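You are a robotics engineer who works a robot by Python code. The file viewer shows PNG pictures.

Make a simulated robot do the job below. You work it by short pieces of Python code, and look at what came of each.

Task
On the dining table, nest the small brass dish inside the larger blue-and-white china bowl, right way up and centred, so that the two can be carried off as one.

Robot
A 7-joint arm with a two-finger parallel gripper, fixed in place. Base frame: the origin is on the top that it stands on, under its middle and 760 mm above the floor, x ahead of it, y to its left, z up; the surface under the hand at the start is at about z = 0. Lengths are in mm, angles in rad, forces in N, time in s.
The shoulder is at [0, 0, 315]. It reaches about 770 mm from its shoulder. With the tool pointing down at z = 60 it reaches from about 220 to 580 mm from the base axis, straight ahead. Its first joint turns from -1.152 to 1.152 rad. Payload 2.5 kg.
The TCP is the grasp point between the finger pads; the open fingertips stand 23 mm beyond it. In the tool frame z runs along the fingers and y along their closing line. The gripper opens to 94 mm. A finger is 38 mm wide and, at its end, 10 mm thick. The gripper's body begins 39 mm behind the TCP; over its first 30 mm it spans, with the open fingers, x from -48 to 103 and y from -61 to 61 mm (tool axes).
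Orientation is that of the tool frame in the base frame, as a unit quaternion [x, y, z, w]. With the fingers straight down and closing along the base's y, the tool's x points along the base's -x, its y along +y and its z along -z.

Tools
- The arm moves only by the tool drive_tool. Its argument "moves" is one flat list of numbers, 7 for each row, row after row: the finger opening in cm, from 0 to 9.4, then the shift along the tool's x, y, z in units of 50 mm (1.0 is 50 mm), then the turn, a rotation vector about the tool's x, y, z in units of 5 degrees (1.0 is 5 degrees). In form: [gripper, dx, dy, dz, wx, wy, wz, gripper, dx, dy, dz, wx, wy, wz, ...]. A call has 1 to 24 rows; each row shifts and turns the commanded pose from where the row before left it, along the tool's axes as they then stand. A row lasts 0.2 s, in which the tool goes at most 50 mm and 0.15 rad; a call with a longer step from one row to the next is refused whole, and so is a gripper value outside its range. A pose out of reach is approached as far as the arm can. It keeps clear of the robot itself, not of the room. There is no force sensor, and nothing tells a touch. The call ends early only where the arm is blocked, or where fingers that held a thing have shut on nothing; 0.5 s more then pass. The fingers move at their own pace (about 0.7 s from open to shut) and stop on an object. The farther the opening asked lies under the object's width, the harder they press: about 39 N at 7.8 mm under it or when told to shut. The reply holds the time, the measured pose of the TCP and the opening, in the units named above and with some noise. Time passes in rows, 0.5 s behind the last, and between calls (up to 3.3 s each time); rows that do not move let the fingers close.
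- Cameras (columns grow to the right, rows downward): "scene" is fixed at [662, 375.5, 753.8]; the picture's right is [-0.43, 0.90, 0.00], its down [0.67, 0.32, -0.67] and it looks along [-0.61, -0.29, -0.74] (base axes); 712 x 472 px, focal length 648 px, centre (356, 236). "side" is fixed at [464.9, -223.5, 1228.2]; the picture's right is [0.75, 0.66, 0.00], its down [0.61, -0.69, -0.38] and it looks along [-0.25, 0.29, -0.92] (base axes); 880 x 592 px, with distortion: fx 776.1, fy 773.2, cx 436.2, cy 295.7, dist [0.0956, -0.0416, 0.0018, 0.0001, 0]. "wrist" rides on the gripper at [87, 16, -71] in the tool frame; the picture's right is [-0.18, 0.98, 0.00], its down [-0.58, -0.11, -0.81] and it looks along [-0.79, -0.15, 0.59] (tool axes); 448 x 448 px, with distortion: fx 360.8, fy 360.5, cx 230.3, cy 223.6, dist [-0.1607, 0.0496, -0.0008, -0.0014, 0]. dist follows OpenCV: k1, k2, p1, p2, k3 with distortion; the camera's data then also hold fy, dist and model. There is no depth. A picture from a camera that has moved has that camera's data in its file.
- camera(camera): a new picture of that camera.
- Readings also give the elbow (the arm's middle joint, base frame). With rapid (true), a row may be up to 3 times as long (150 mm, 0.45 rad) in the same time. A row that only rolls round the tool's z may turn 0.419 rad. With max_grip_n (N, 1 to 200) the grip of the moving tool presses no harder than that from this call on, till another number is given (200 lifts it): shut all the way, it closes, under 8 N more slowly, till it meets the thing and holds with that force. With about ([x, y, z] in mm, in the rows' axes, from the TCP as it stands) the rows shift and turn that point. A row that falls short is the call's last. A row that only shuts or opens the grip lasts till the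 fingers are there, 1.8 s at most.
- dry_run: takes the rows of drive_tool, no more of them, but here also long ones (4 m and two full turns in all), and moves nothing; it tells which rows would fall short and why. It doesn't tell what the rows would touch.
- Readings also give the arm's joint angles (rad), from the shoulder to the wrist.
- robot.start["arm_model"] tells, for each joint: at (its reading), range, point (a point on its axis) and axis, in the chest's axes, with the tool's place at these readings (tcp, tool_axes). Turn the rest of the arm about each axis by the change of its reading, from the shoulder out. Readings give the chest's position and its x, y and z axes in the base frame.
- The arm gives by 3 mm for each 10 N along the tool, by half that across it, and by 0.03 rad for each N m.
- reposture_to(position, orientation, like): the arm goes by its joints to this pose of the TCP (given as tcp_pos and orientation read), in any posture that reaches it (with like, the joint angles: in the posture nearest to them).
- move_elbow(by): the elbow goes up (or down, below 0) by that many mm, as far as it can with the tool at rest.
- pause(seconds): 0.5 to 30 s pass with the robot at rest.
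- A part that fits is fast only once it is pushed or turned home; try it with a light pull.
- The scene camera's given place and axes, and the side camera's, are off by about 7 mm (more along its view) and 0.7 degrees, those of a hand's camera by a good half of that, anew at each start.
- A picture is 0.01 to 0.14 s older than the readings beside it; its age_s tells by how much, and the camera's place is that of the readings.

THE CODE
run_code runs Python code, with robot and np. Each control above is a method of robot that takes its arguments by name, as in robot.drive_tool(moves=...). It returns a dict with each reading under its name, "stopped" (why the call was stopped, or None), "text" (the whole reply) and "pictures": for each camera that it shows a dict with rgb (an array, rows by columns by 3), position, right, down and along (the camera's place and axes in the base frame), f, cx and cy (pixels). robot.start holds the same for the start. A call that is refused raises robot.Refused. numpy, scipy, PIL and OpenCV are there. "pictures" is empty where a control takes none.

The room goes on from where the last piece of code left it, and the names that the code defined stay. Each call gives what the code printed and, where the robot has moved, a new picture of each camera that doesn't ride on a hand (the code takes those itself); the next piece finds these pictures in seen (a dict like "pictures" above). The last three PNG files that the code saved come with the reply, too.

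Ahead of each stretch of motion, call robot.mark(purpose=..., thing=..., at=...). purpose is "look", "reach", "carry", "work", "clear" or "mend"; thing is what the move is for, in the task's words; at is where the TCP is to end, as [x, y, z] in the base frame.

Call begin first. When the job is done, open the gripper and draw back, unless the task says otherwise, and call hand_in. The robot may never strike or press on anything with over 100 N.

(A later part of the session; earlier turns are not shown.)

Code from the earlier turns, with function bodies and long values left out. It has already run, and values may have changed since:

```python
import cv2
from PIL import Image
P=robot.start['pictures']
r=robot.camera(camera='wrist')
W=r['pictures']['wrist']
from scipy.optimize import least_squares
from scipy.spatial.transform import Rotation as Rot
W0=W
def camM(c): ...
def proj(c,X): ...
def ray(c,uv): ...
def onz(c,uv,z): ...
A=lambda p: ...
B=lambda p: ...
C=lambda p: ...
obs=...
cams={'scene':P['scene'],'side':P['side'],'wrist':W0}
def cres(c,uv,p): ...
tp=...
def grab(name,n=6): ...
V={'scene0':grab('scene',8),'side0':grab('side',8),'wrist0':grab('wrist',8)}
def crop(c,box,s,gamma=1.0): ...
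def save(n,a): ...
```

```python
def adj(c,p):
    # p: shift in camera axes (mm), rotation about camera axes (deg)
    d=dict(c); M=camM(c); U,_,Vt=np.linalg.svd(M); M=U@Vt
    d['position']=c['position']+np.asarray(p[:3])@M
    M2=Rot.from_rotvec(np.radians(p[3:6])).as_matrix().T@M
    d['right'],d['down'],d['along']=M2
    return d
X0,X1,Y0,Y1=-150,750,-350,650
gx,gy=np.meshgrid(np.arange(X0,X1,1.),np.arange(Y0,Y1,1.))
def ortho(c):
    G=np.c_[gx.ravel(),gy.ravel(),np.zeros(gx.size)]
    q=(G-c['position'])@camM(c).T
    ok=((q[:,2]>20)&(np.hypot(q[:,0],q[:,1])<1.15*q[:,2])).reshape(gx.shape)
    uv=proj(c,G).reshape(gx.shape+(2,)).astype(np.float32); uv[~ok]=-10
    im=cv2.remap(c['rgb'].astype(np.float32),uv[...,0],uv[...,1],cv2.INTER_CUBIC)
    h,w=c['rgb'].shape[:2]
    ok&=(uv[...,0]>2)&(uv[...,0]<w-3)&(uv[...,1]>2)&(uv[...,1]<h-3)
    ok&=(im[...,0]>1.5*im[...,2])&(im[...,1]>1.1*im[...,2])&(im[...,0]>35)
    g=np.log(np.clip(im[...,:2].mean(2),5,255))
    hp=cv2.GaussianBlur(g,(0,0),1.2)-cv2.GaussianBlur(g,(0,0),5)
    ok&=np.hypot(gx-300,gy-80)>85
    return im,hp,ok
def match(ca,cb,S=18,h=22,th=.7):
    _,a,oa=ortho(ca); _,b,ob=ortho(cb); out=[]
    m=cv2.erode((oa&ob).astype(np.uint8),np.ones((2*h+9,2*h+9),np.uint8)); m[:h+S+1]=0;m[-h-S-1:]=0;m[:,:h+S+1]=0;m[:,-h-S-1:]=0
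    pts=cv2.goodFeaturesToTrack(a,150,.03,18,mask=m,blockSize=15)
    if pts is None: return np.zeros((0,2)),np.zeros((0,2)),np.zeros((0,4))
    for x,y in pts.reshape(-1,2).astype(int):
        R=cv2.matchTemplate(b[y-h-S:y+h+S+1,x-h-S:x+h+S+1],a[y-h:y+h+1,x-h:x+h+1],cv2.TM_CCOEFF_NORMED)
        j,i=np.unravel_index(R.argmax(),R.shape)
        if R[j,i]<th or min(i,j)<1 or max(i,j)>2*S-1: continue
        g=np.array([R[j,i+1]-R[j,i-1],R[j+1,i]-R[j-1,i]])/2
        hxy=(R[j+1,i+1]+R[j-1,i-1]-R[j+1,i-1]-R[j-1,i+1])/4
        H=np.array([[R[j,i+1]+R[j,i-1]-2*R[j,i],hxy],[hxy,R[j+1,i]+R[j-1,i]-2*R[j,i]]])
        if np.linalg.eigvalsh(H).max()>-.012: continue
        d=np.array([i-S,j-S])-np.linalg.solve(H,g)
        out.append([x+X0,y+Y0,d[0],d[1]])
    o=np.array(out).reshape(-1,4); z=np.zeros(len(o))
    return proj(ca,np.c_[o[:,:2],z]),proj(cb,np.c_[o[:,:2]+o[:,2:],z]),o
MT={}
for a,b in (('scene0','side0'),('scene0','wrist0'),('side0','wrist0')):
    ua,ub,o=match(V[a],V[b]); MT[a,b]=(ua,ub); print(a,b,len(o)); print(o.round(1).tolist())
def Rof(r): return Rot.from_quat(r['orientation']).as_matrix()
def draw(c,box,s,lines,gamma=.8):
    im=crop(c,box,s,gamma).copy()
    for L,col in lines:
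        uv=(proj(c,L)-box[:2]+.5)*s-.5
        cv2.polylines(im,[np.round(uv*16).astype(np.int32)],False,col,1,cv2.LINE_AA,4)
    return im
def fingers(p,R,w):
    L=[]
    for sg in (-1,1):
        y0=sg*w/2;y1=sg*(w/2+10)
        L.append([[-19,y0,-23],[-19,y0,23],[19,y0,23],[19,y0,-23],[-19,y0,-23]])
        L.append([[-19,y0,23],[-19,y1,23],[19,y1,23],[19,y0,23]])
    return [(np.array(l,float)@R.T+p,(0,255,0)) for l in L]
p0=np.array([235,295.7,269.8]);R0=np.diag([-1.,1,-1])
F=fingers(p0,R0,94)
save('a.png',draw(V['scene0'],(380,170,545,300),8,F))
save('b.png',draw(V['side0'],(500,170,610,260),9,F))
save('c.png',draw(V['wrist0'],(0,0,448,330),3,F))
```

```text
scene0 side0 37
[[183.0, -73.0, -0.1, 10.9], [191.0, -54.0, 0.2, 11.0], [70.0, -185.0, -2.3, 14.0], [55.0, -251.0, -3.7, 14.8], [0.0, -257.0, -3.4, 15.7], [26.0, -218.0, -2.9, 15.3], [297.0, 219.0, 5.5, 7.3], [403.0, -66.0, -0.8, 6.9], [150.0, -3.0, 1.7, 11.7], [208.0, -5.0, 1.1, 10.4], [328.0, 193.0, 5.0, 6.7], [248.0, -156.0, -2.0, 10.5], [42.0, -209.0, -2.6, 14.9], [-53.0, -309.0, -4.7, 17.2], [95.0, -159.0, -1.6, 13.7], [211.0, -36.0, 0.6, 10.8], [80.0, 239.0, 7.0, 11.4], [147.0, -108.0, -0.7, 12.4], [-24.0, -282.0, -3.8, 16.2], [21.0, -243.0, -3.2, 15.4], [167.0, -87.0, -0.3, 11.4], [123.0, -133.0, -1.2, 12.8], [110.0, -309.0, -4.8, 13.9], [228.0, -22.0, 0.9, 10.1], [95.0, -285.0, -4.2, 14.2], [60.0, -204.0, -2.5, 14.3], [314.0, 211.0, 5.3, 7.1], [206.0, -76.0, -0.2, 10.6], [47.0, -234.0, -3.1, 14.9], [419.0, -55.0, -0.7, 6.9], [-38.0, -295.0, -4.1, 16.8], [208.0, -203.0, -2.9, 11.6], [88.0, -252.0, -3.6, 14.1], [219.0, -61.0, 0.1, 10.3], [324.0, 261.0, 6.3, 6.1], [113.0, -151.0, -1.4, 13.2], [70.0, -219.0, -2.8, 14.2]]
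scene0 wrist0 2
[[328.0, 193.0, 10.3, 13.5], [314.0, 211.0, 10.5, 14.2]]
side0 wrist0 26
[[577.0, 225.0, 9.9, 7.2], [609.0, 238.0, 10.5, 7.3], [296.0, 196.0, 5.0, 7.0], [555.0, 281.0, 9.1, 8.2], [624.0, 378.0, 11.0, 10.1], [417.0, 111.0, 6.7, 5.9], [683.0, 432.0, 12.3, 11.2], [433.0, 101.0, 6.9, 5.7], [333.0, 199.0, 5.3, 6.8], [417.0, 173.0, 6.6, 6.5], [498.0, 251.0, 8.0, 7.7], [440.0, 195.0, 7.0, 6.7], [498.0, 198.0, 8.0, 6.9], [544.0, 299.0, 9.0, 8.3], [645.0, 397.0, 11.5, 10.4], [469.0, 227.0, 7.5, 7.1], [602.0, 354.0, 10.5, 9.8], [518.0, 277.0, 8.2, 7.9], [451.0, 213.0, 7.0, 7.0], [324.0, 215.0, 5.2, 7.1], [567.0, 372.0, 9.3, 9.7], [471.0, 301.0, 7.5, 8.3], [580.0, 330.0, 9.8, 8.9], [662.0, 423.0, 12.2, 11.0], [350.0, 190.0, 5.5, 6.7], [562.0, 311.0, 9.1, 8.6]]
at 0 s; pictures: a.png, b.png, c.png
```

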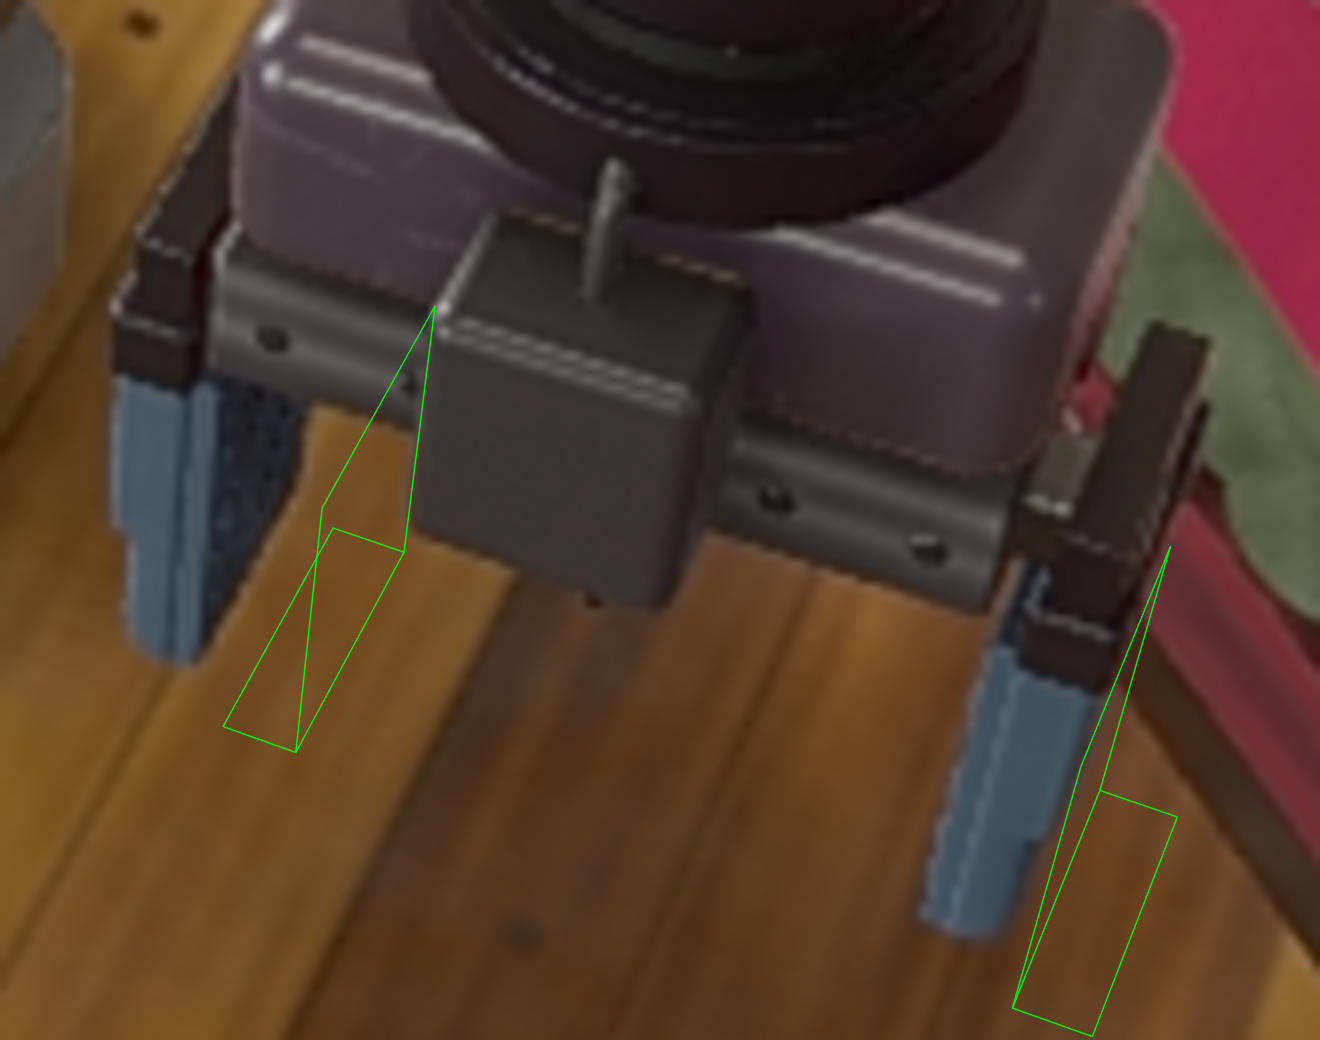

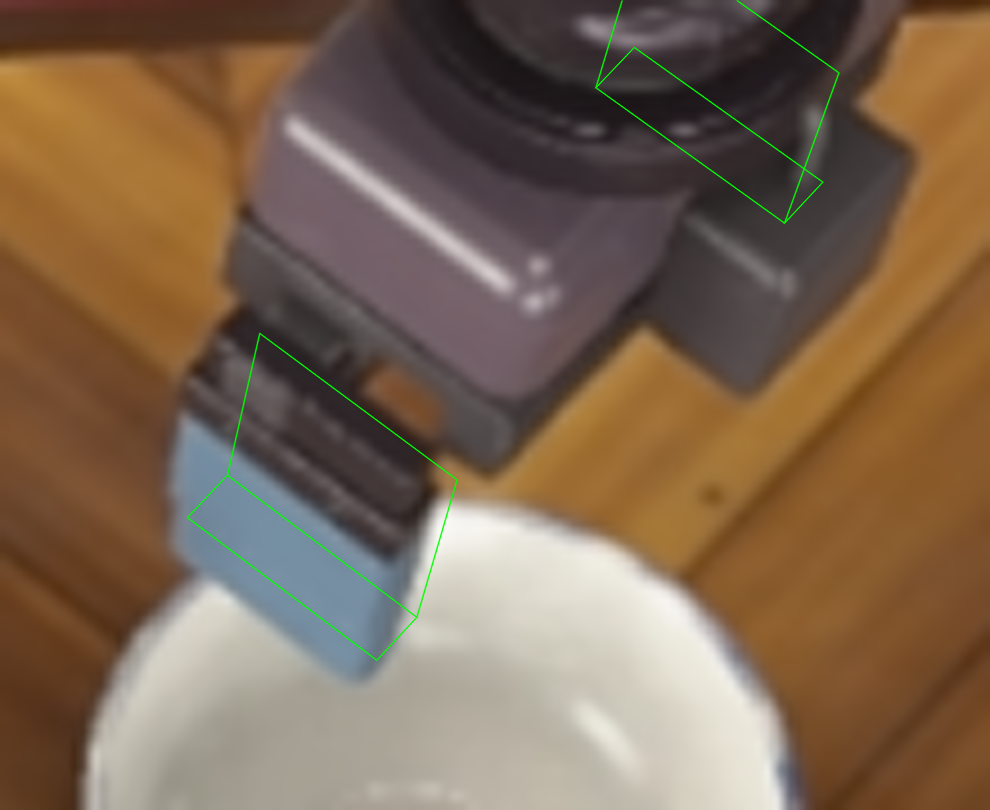

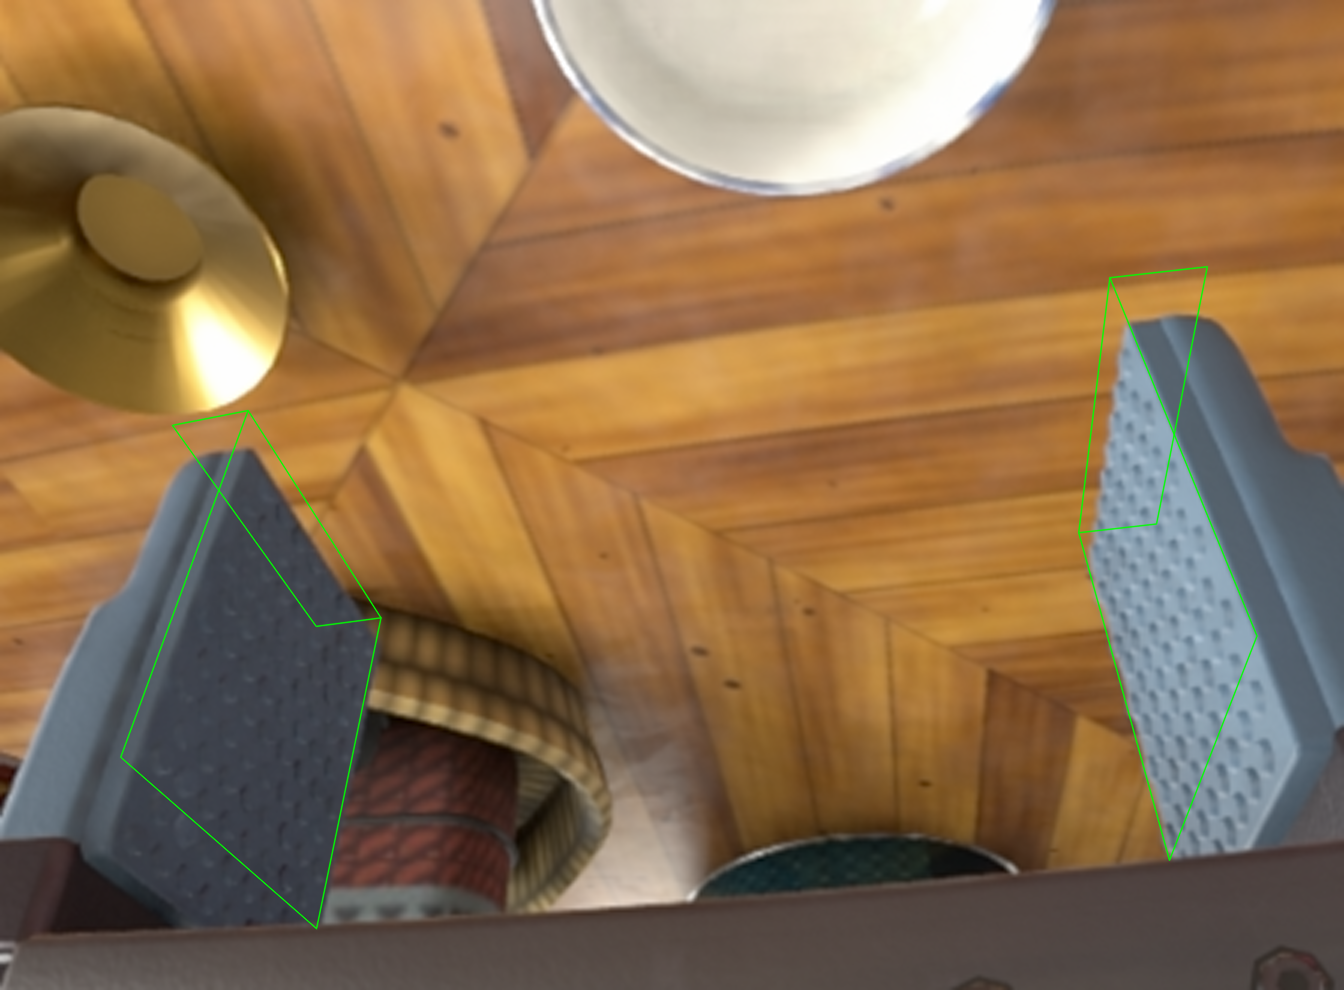

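```python
def U(p,box,s): return (np.array(p,float)+.5)/s-.5+box[:2]
KP=[('scene0',np.array([[-19,-47,23],[-19,47,23]])@R0.T+p0,U([(200,667),(921,920)],(380,170),8),1.0),
('wrist0',np.array([[19,-47,23],[19,47,23],[-19,-47,23],[-19,47,23]])@R0.T+p0,U([(252,449),(1125,321),(379,648),(1087,562)],(0,0),3),2.0),
('side0',np.array([[-19,-57,23]])@R0.T+p0,U([(358,693)],(500,170),9),1.0)]
IDX={'sce':0,'sid':1,'wri':2}
sig=np.array([5,5,8,.5,.5,.5]*2+[3,3,4,.3,.3,.3])
def getc(x,n,ws):
    i=IDX[n[:3]]; c=adj(V[n],x[6*i:6*i+6])
    if n in ws:
        j=18+6*ws.index(n); c=adj(c,x[j:j+6])
    return c
def BA():
    ws=[n for n in V if n[:3]=='wri']
    sg=np.r_[sig,np.tile([.4,.4,.4,.06,.06,.06],len(ws))]
    def f(x):
        cs={n:getc(x,n,ws) for n in V}; r=[]
        for (a,b),(ua,ub) in MT.items():
            if len(ua):
                e=(onz(cs[a],ua,0)-onz(cs[b],ub,0))[:,:2].ravel()/.4
                r.append(e/(1+(e/2)**2)**.25)
        for n,X,uv,s in KP: r.append((proj(cs[n],X)-uv).ravel()/s)
        return np.concatenate(r+[x/sg])
    s=least_squares(f,np.zeros(len(sg)),x_scale=sg)
    print(s.x.reshape(-1,6).round(2)); print('sd',np.sqrt(np.diag(np.linalg.inv(s.jac.T@s.jac)))[:18].round(2),'rms',np.sqrt((s.fun**2).mean()))
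    cs={n:getc(s.x,n,ws) for n in V}
    for n,X,uv,_ in KP: print(n,(proj(cs[n],X)-uv).round(1).tolist())
    return s.x,cs
xc,CS=BA()
fit={}
for n,o in obs.items():
    f=lambda p:np.concatenate([cres(CS[k+'0'],o[k],p) for k in o])
    x0=list(onz(cams['side'],o['side'],30).mean(0))+[50]
    s=least_squares(f,x0); fit[n]=s.x; print(n,s.x.round(1),np.sqrt((s.fun**2).mean()).round(2))
def circ(p,R=np.eye(3),n=90):
    t=np.linspace(0,2*np.pi,n+1); return np.c_[p[3]*np.cos(t),p[3]*np.sin(t),0*t]@R.T+p[:3]
L=[(circ(p),(0,255,0)) for p in fit.values()]
save('a.png',draw(CS['scene0'],(200,200,540,440),5,L+F))
save('b.png',draw(CS['side0'],(430,200,610,440),6,L+F))
save('c.png',draw(CS['wrist0'],(0,0,448,330),3,L+F))
```

```text
[[ 3.53  9.76 -0.66  0.03  0.73  0.67]
 [ 1.92 -0.26  6.36  0.2   0.12 -0.26]
 [-0.89 -3.52  0.48  0.33  0.03 -0.15]
 [-0.02 -0.06  0.01  0.01  0.   -0.01]]
sd [1.79 1.03 2.3  0.07 0.14 0.14 2.81 3.02 3.56 0.13 0.13 0.18 0.65 0.6
 0.77 0.11 0.17 0.13] rms 0.4227274983457613
scene0 [[0.3, 0.7], [-0.5, -0.6]]
wrist0 [[0.3, -1.2], [-1.3, -0.9], [2.1, 0.2], [-0.2, 1.8]]
side0 [[-0.2, -0.6]]
dish_rim [300.   87.5  33.8  59.4] 0.57
dish_floor [299.6  87.9   5.2  21.6] 0.75
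bowl_rim [240.3 319.9  54.1  66.3] 0.55
bowl_floor [239.8 320.4   5.8  27.4] 0.36
at 0 s; pictures: a.png, b.png, c.png
```

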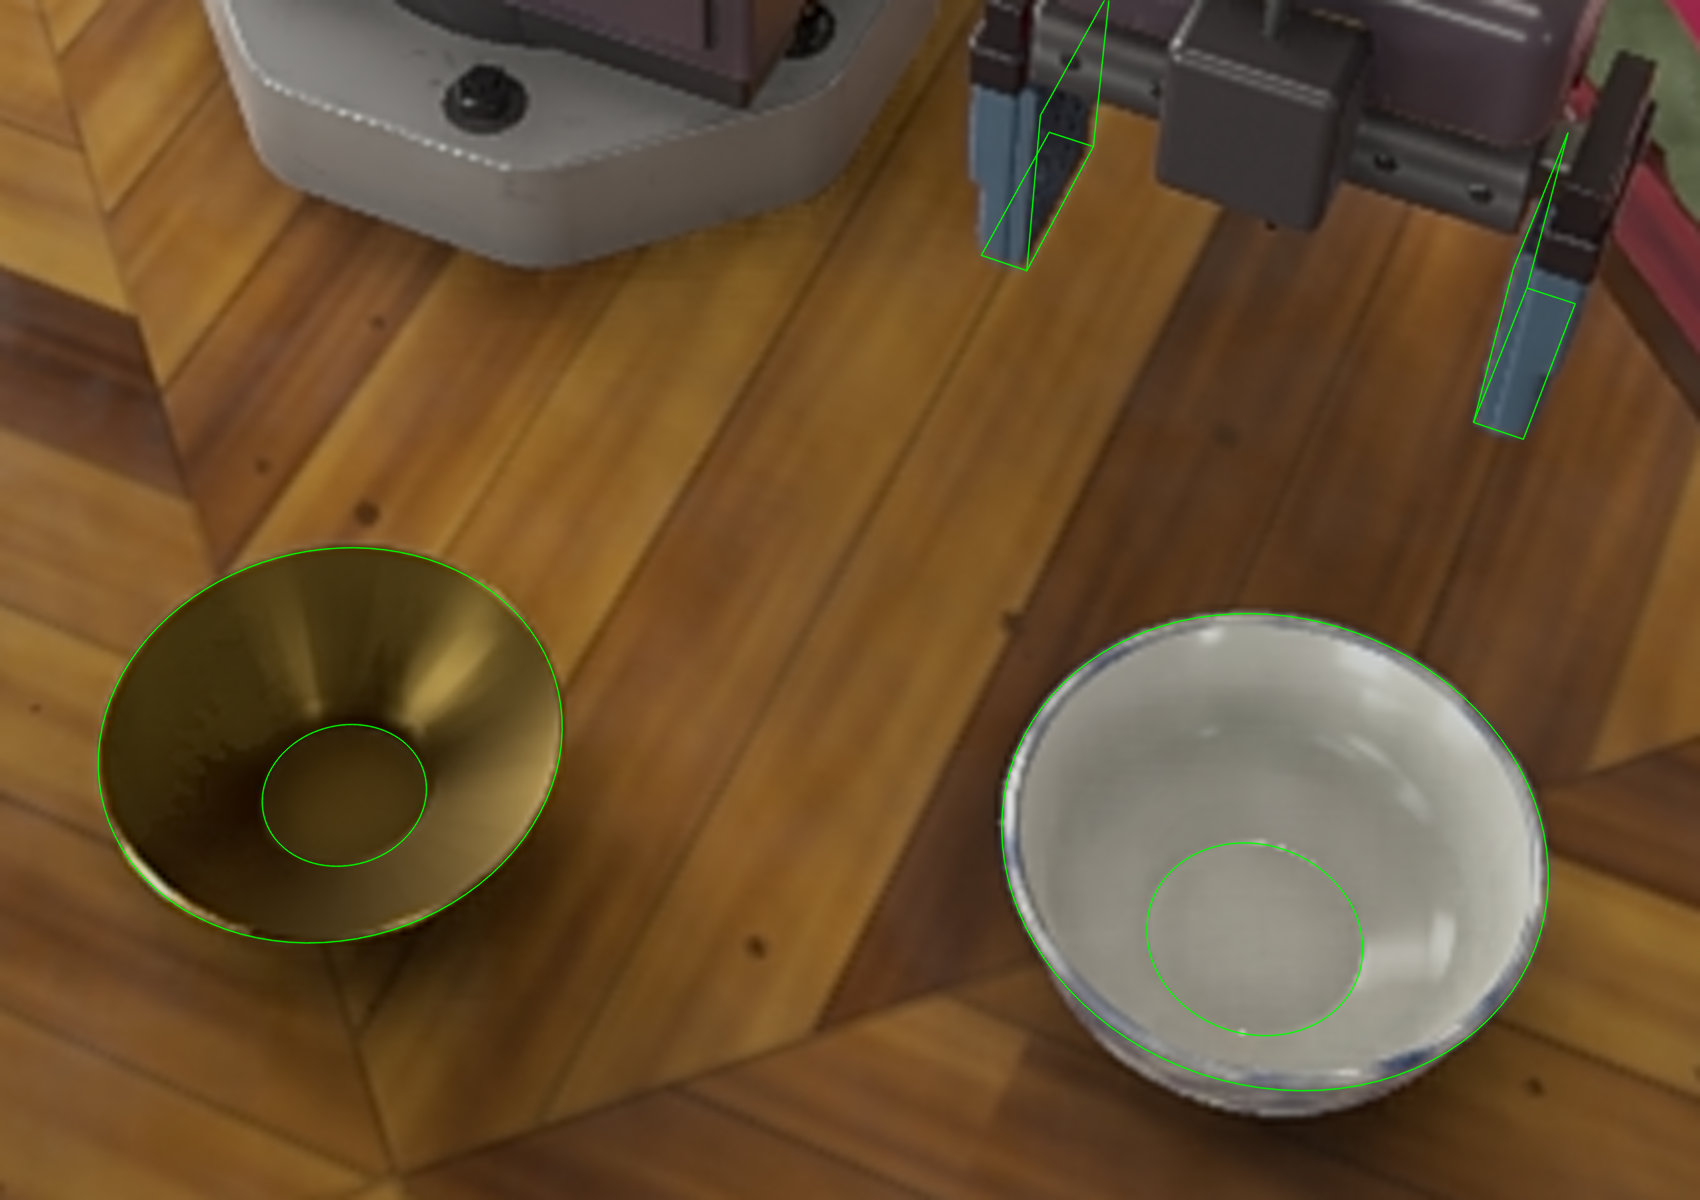

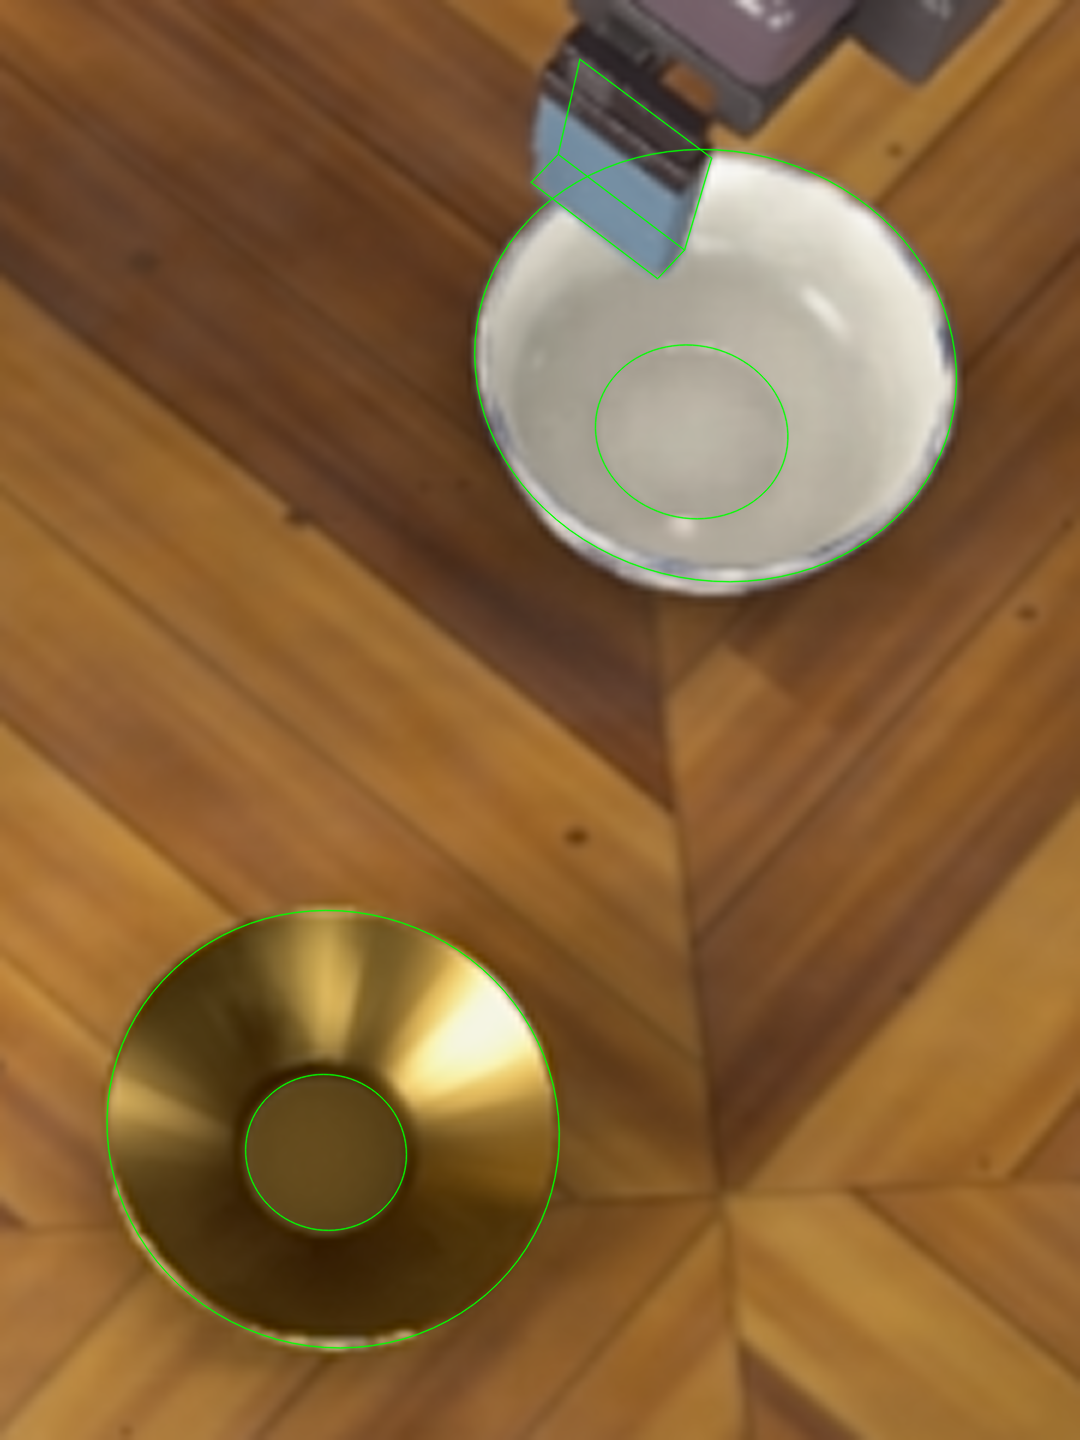

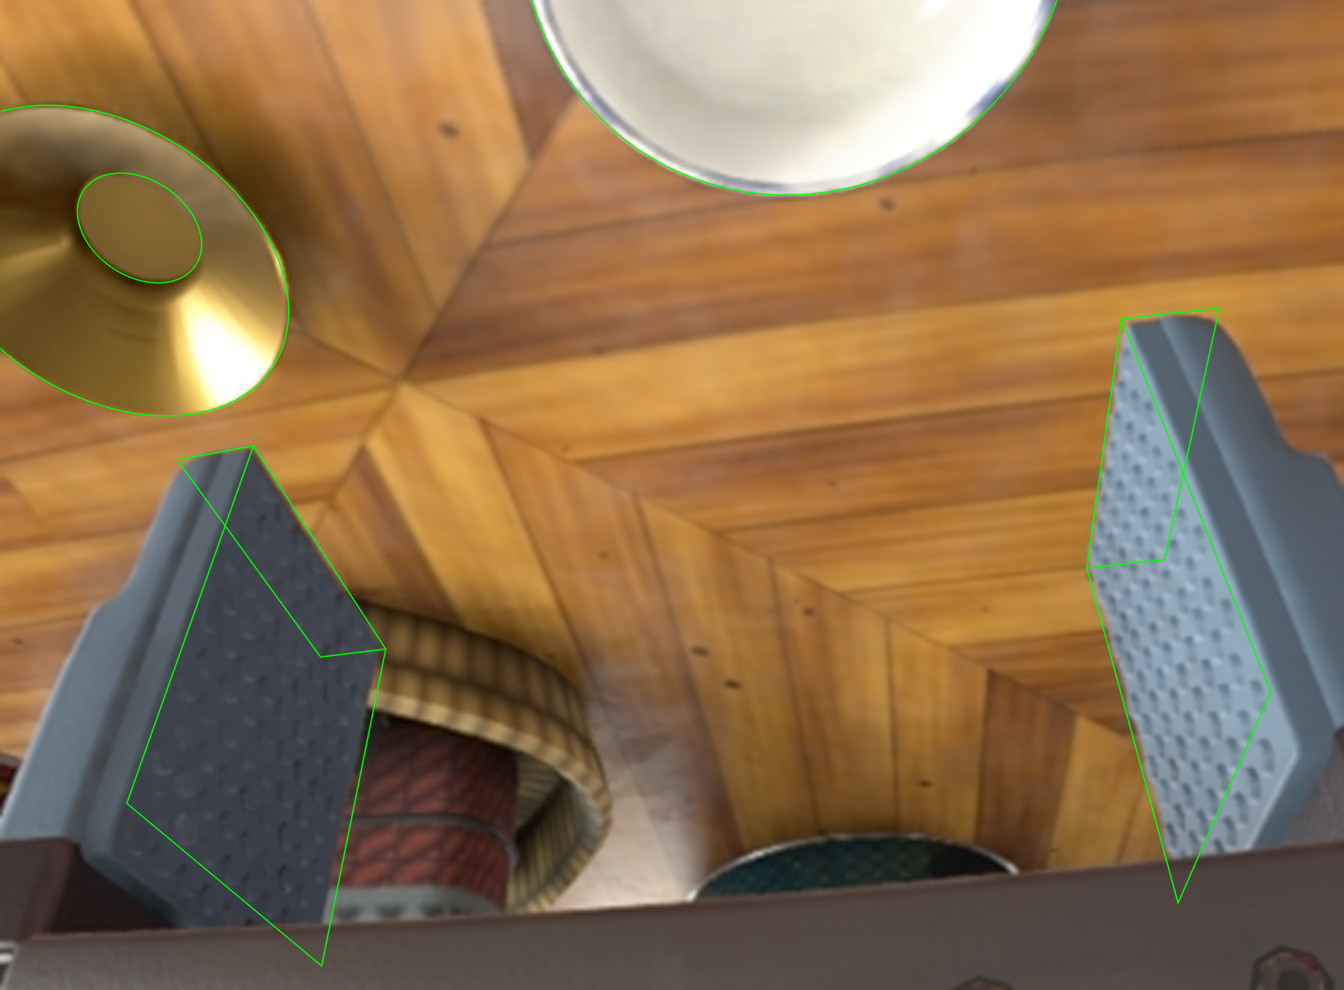

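```python
def Rtool(psi,s):
    psi,s=np.radians([psi,s]); u=np.array([np.cos(psi),np.sin(psi),0]); k=np.array([0,0,1.])
    z=u*np.cos(s)-k*np.sin(s); y=u*np.sin(s)+k*np.cos(s); return np.c_[np.cross(y,z),y,z]
def rows(p,R,way):
    out=[]
    for q,Q,g in way:
        out+= [g/10]+list(R.T@(q-p)/50)+list(np.degrees(Rot.from_matrix(R.T@Q).as_rotvec())/5); p,R=q,Q
    return [float(v) for v in out]
def bez(pts,t):
    pts=[np.array(p,float) for p in pts]
    while len(pts)>1: pts=[a*(1-t)+b*t for a,b in zip(pts,pts[1:])]
    return pts[0]
def slerp(Ra,Rb,t): return Ra@Rot.from_rotvec(t*Rot.from_matrix(Ra.T@Rb).as_rotvec()).as_matrix()
sm=lambda t:(lambda t:t*t*(3-2*t))(np.clip(t,0,1))
PSI=97; u=np.array([np.cos(np.radians(PSI)),np.sin(np.radians(PSI)),0]); K=np.array([0,0,1.])
Rg=Rtool(PSI,36); rim=np.array([300,87.5,33.5])-59*u
pg=rim-8*Rg[:,2]+1*Rg[:,1]; ppre=pg-40*Rg[:,2]
pp=np.array([240,320,75])-65*u
print(pg,ppre,pp)
print(robot.dry_run(moves=rows(p0,R0,[(ppre,Rg,24),(pg,Rg,24),(pg+70*K,Rg,0),(pp+30*K,Rg,0),(pp,Rtool(PSI,46),0),(pp,Rtool(PSI,70),20)]))['text'])
N=16
way=[(bez([p0,p0*.5+ppre*.5+[10,-30,60],ppre-60*Rg[:,2]+25*K,ppre],sm(i/N)),slerp(R0,Rg,sm(i/(N-2))),94+(24-94)*sm(i/8)) for i in range(1,N+1)]
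m=rows(p0,R0,way); print(np.array(m).reshape(-1,7).round(2)); print(np.array([w[0] for w in way]).round())
print(robot.dry_run(moves=m)['text'])
print(proj(CS['scene0'],W0['position']))
```

```text
[307.90741322  23.09928741  39.01129901] [311.85118801  -9.02018077  62.5227091 ] [247.92150732 255.48450014  75.        ]
every row is in reach
[[ 9.1  -0.03 -0.12  0.03 -0.16  0.01 -0.02]
 [ 8.31 -0.09 -0.35  0.08 -0.44  0.03 -0.05]
 [ 7.19 -0.13 -0.54  0.12 -0.68  0.04 -0.08]
 [ 5.9  -0.16 -0.7   0.14 -0.86  0.05 -0.1 ]
 [ 4.61 -0.18 -0.81  0.14 -1.01  0.06 -0.12]
 [ 3.49 -0.17 -0.88  0.11 -1.1   0.07 -0.13]
 [ 2.7  -0.16 -0.89  0.08 -1.15  0.07 -0.14]
 [ 2.4  -0.13 -0.84  0.05 -1.15  0.07 -0.14]
 [ 2.4  -0.1  -0.75  0.04 -1.1   0.07 -0.13]
 [ 2.4  -0.07 -0.62  0.05 -1.01  0.06 -0.12]
 [ 2.4  -0.05 -0.48  0.08 -0.86  0.05 -0.1 ]
 [ 2.4  -0.03 -0.34  0.12 -0.68  0.04 -0.08]
 [ 2.4  -0.01 -0.21  0.16 -0.44  0.03 -0.05]
 [ 2.4  -0.01 -0.12  0.16 -0.16  0.01 -0.02]
 [ 2.4  -0.   -0.06  0.13  0.    0.    0.  ]
 [ 2.4  -0.   -0.01  0.05  0.    0.    0.  ]]
[[237. 290. 268.]
 [241. 272. 264.]
 [248. 246. 256.]
 [257. 212. 245.]
 [266. 173. 231.]
 [276. 133. 214.]
 [285.  93. 194.]
 [294.  57. 172.]
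 [301.  27. 151.]
 [306.   4. 129.]
 [310. -10. 110.]
 [312. -16.  94.]
 [312. -17.  80.]
 [312. -14.  71.]
 [312. -11.  65.]
 [312.  -9.  63.]]
every row is in reach
[[510.13499183 138.27110644]]
at 0 s; pictures: scene, side
```

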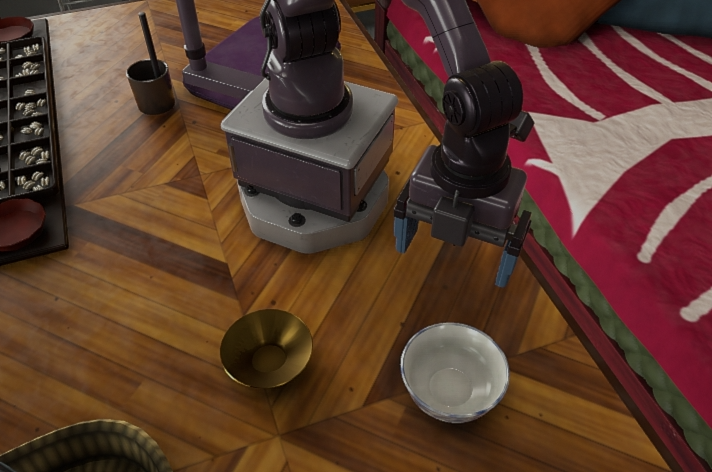

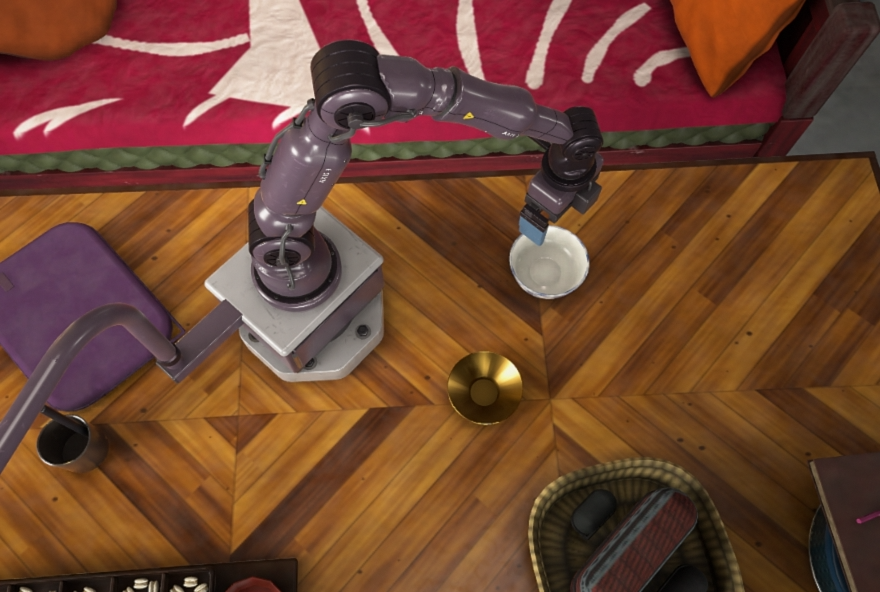

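```python
cur=[p0,R0]
def go(way,**kw):
    global cur,last
    last=robot.drive_tool(moves=rows(cur[0],cur[1],way),**kw); cur=[way[-1][0],way[-1][1]]
    print(last['text'],last['stopped']); print('err',(np.array(last['tcp_pos'])-cur[0]).round(1),np.degrees(Rot.from_matrix(cur[1].T@Rof(last)).as_rotvec()).round(2))
    return last
robot.mark(purpose='reach',thing='small brass dish',at=[float(v) for v in pg])
r1=go(way)
V['wrist1']=grab('wrist');V['scene1']=grab('scene');V['side1']=grab('side')
def cal(n): i=IDX[n[:3]]; return adj(V[n],xc[6*i:6*i+6])
F1=fingers(np.array(r1['tcp_pos']),Rof(r1),r1['grip_width'])
save('a.png',draw(cal('scene1'),(100,200,340,400),6,L+F1))
save('b.png',draw(cal('side1'),(370,330,540,500),7,L+F1))
save('c.png',draw(cal('wrist1'),(0,0,448,330),3,L[:2]+F1))
```

```text
t: 3.5
tcp_pos: [311.8, -9.2, 61.5]
orientation: [-0.054, 0.889, 0.454, -0.027]
grip_width: 23.8
joint angles: [0.447, 1.019, 0.033, 1.908, 0.892, 1.045, -1.342]
elbow: [243.9, -116.3, 450.7]
joints allow a turn about the tool's z of: [4.538, -2.443]
chest position: [0.0, -0.9, 315.4]
chest axes: [[1.0, 0.0, 0.0], [0.0, 1.0, 0.0], [0.0, 0.0, 1.0]] None
err [-0.1 -0.2 -1. ] [-0.1 -0.1 -0. ]
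at 4 s; pictures: scene, side, a.png, b.png, c.png
```

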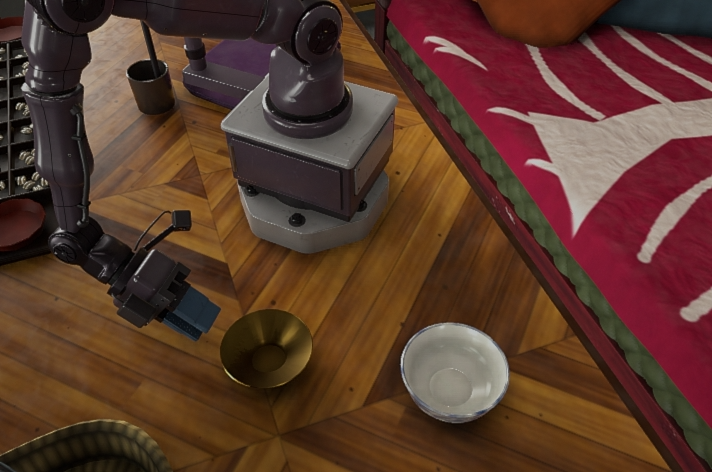

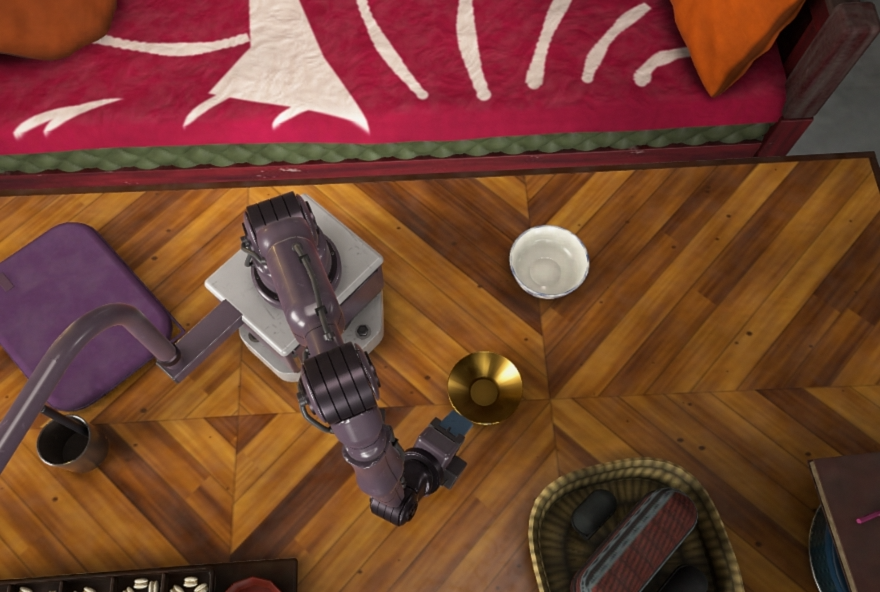

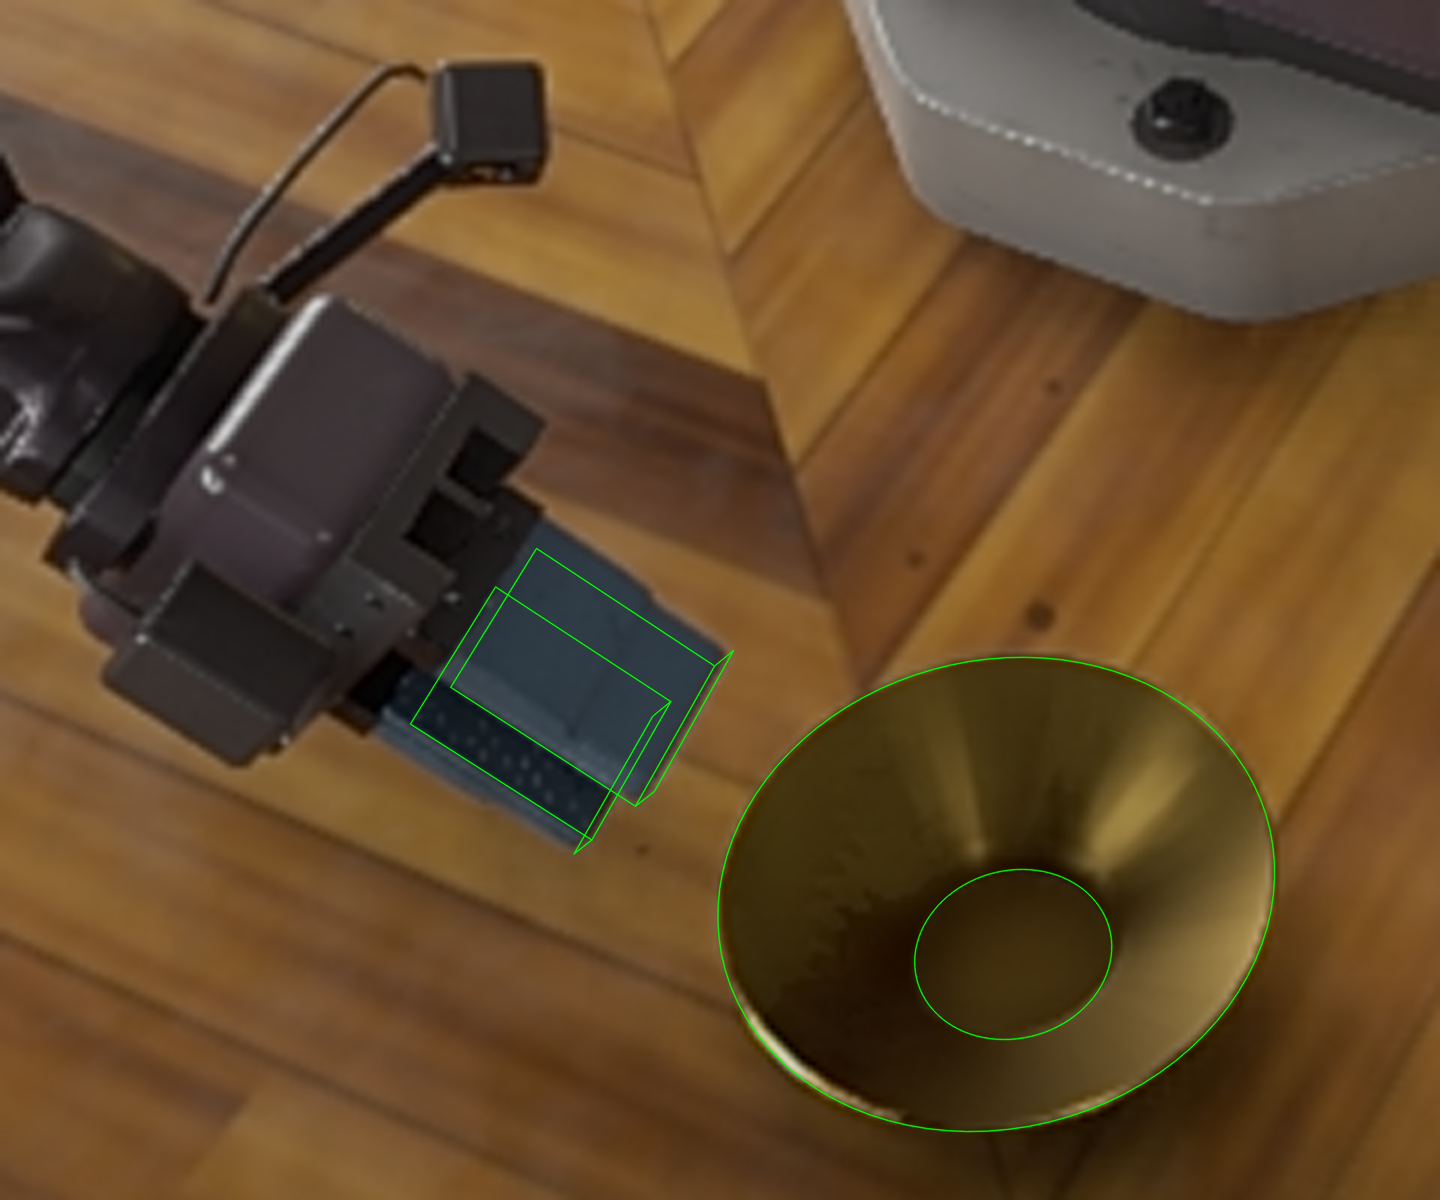

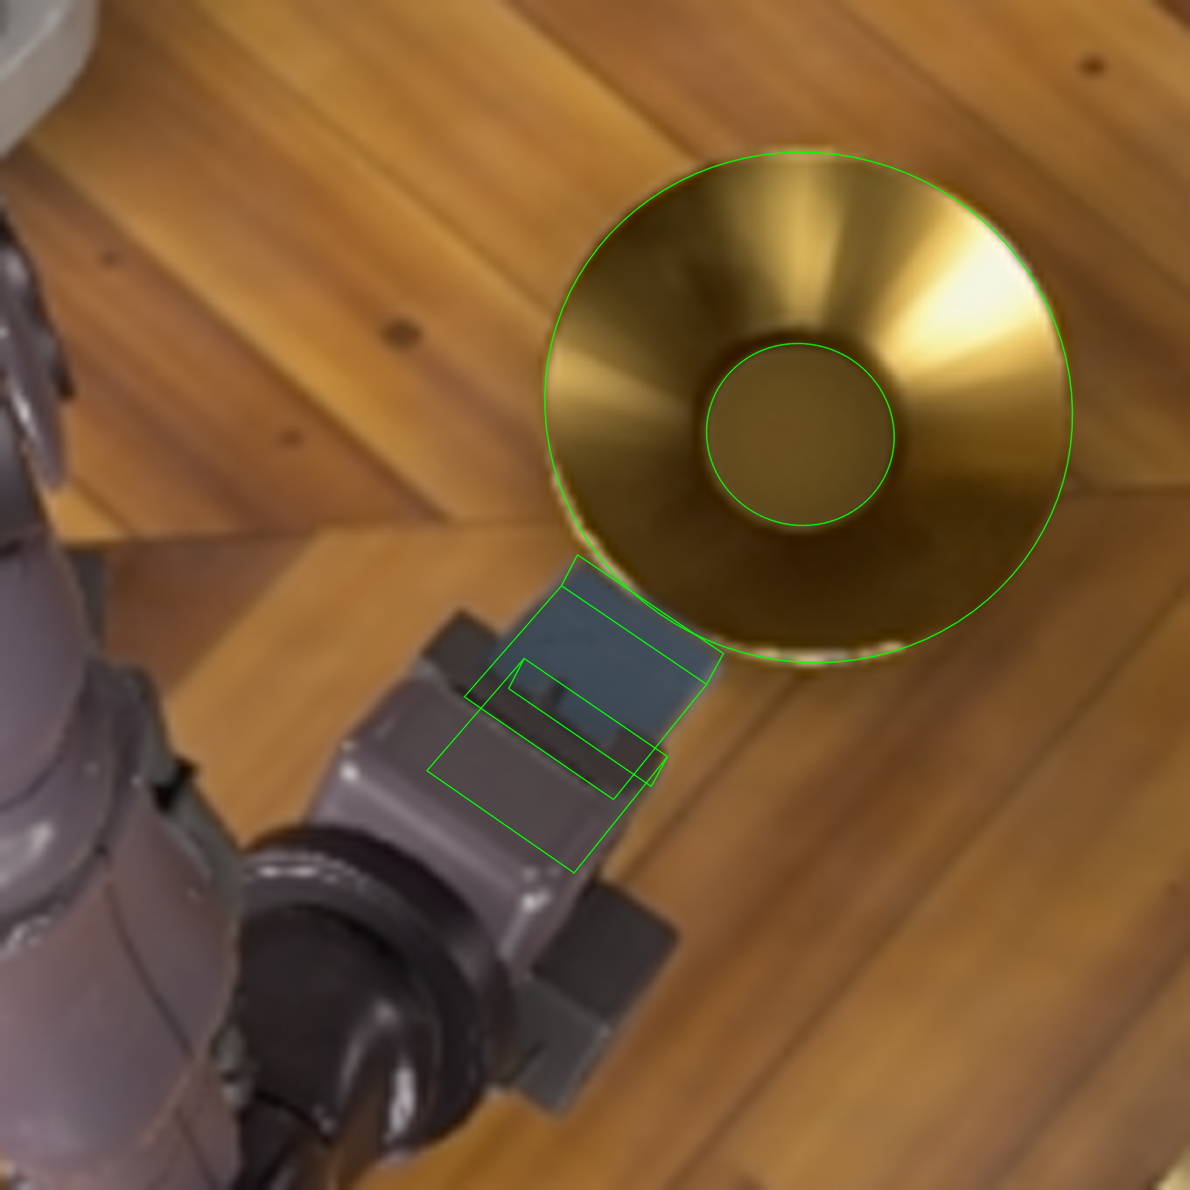

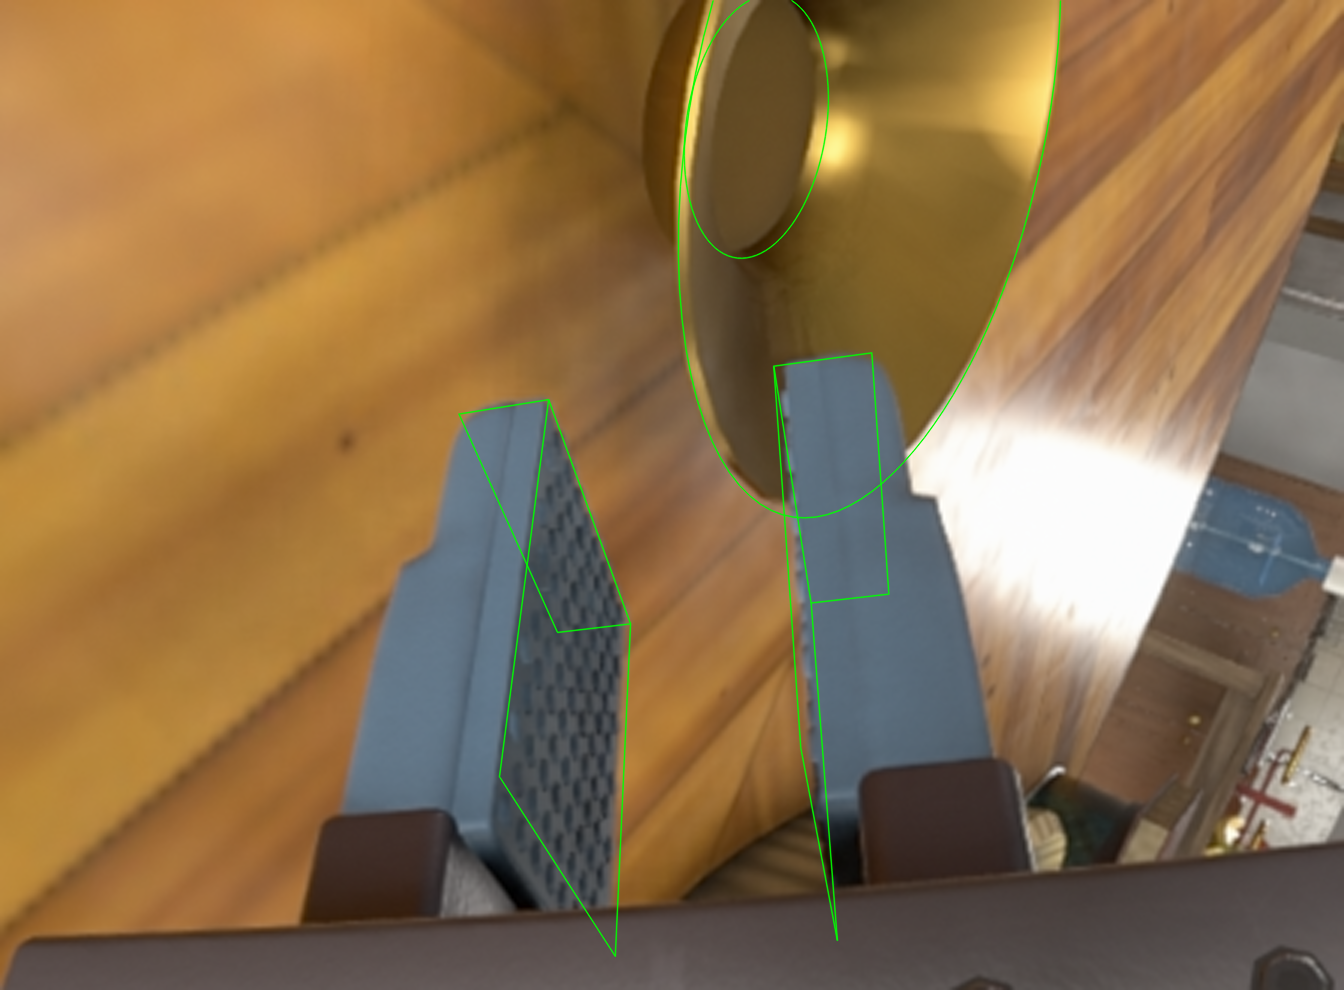

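```python
for a,b in (('scene0','wrist1'),('side0','wrist1'),('wrist0','wrist1'),('scene1','side1')):
    ua,ub,o=match(cal(a),cal(b),S=8,h=14); MT[a,b]=(ua,ub); print(a,b,len(o)); print(o.round(1).tolist()[:15])
save('c.png',crop(V['wrist1'],(190,0,380,190),7,.8))
```

```text
scene0 wrist1 0
[]
side0 wrist1 0
[]
wrist0 wrist1 3
[[466.0, 351.0, -5.0, -4.8], [421.0, 262.0, -3.5, -3.3], [470.0, 401.0, -5.5, -6.9]]
scene1 side1 46
[[170.0, 227.0, 0.1, 0.0], [-10.0, 220.0, 0.2, -0.0], [295.0, 204.0, 0.0, -0.1], [-86.0, -291.0, -0.2, 0.2], [70.0, -163.0, 0.0, -0.1], [130.0, 414.0, 0.3, -0.2], [54.0, -228.0, -0.1, -0.0], [-1.0, -233.0, -0.1, 0.0], [416.0, 119.0, 0.0, -0.1], [-34.0, -210.0, -0.0, 0.2], [25.0, -195.0, -0.0, 0.0], [402.0, -50.0, 0.1, -0.0], [69.0, -238.0, -0.1, -0.0], [229.0, 434.0, 0.1, 0.3], [302.0, 234.0, -0.1, -0.0]]
at 4 s; pictures: c.png
```

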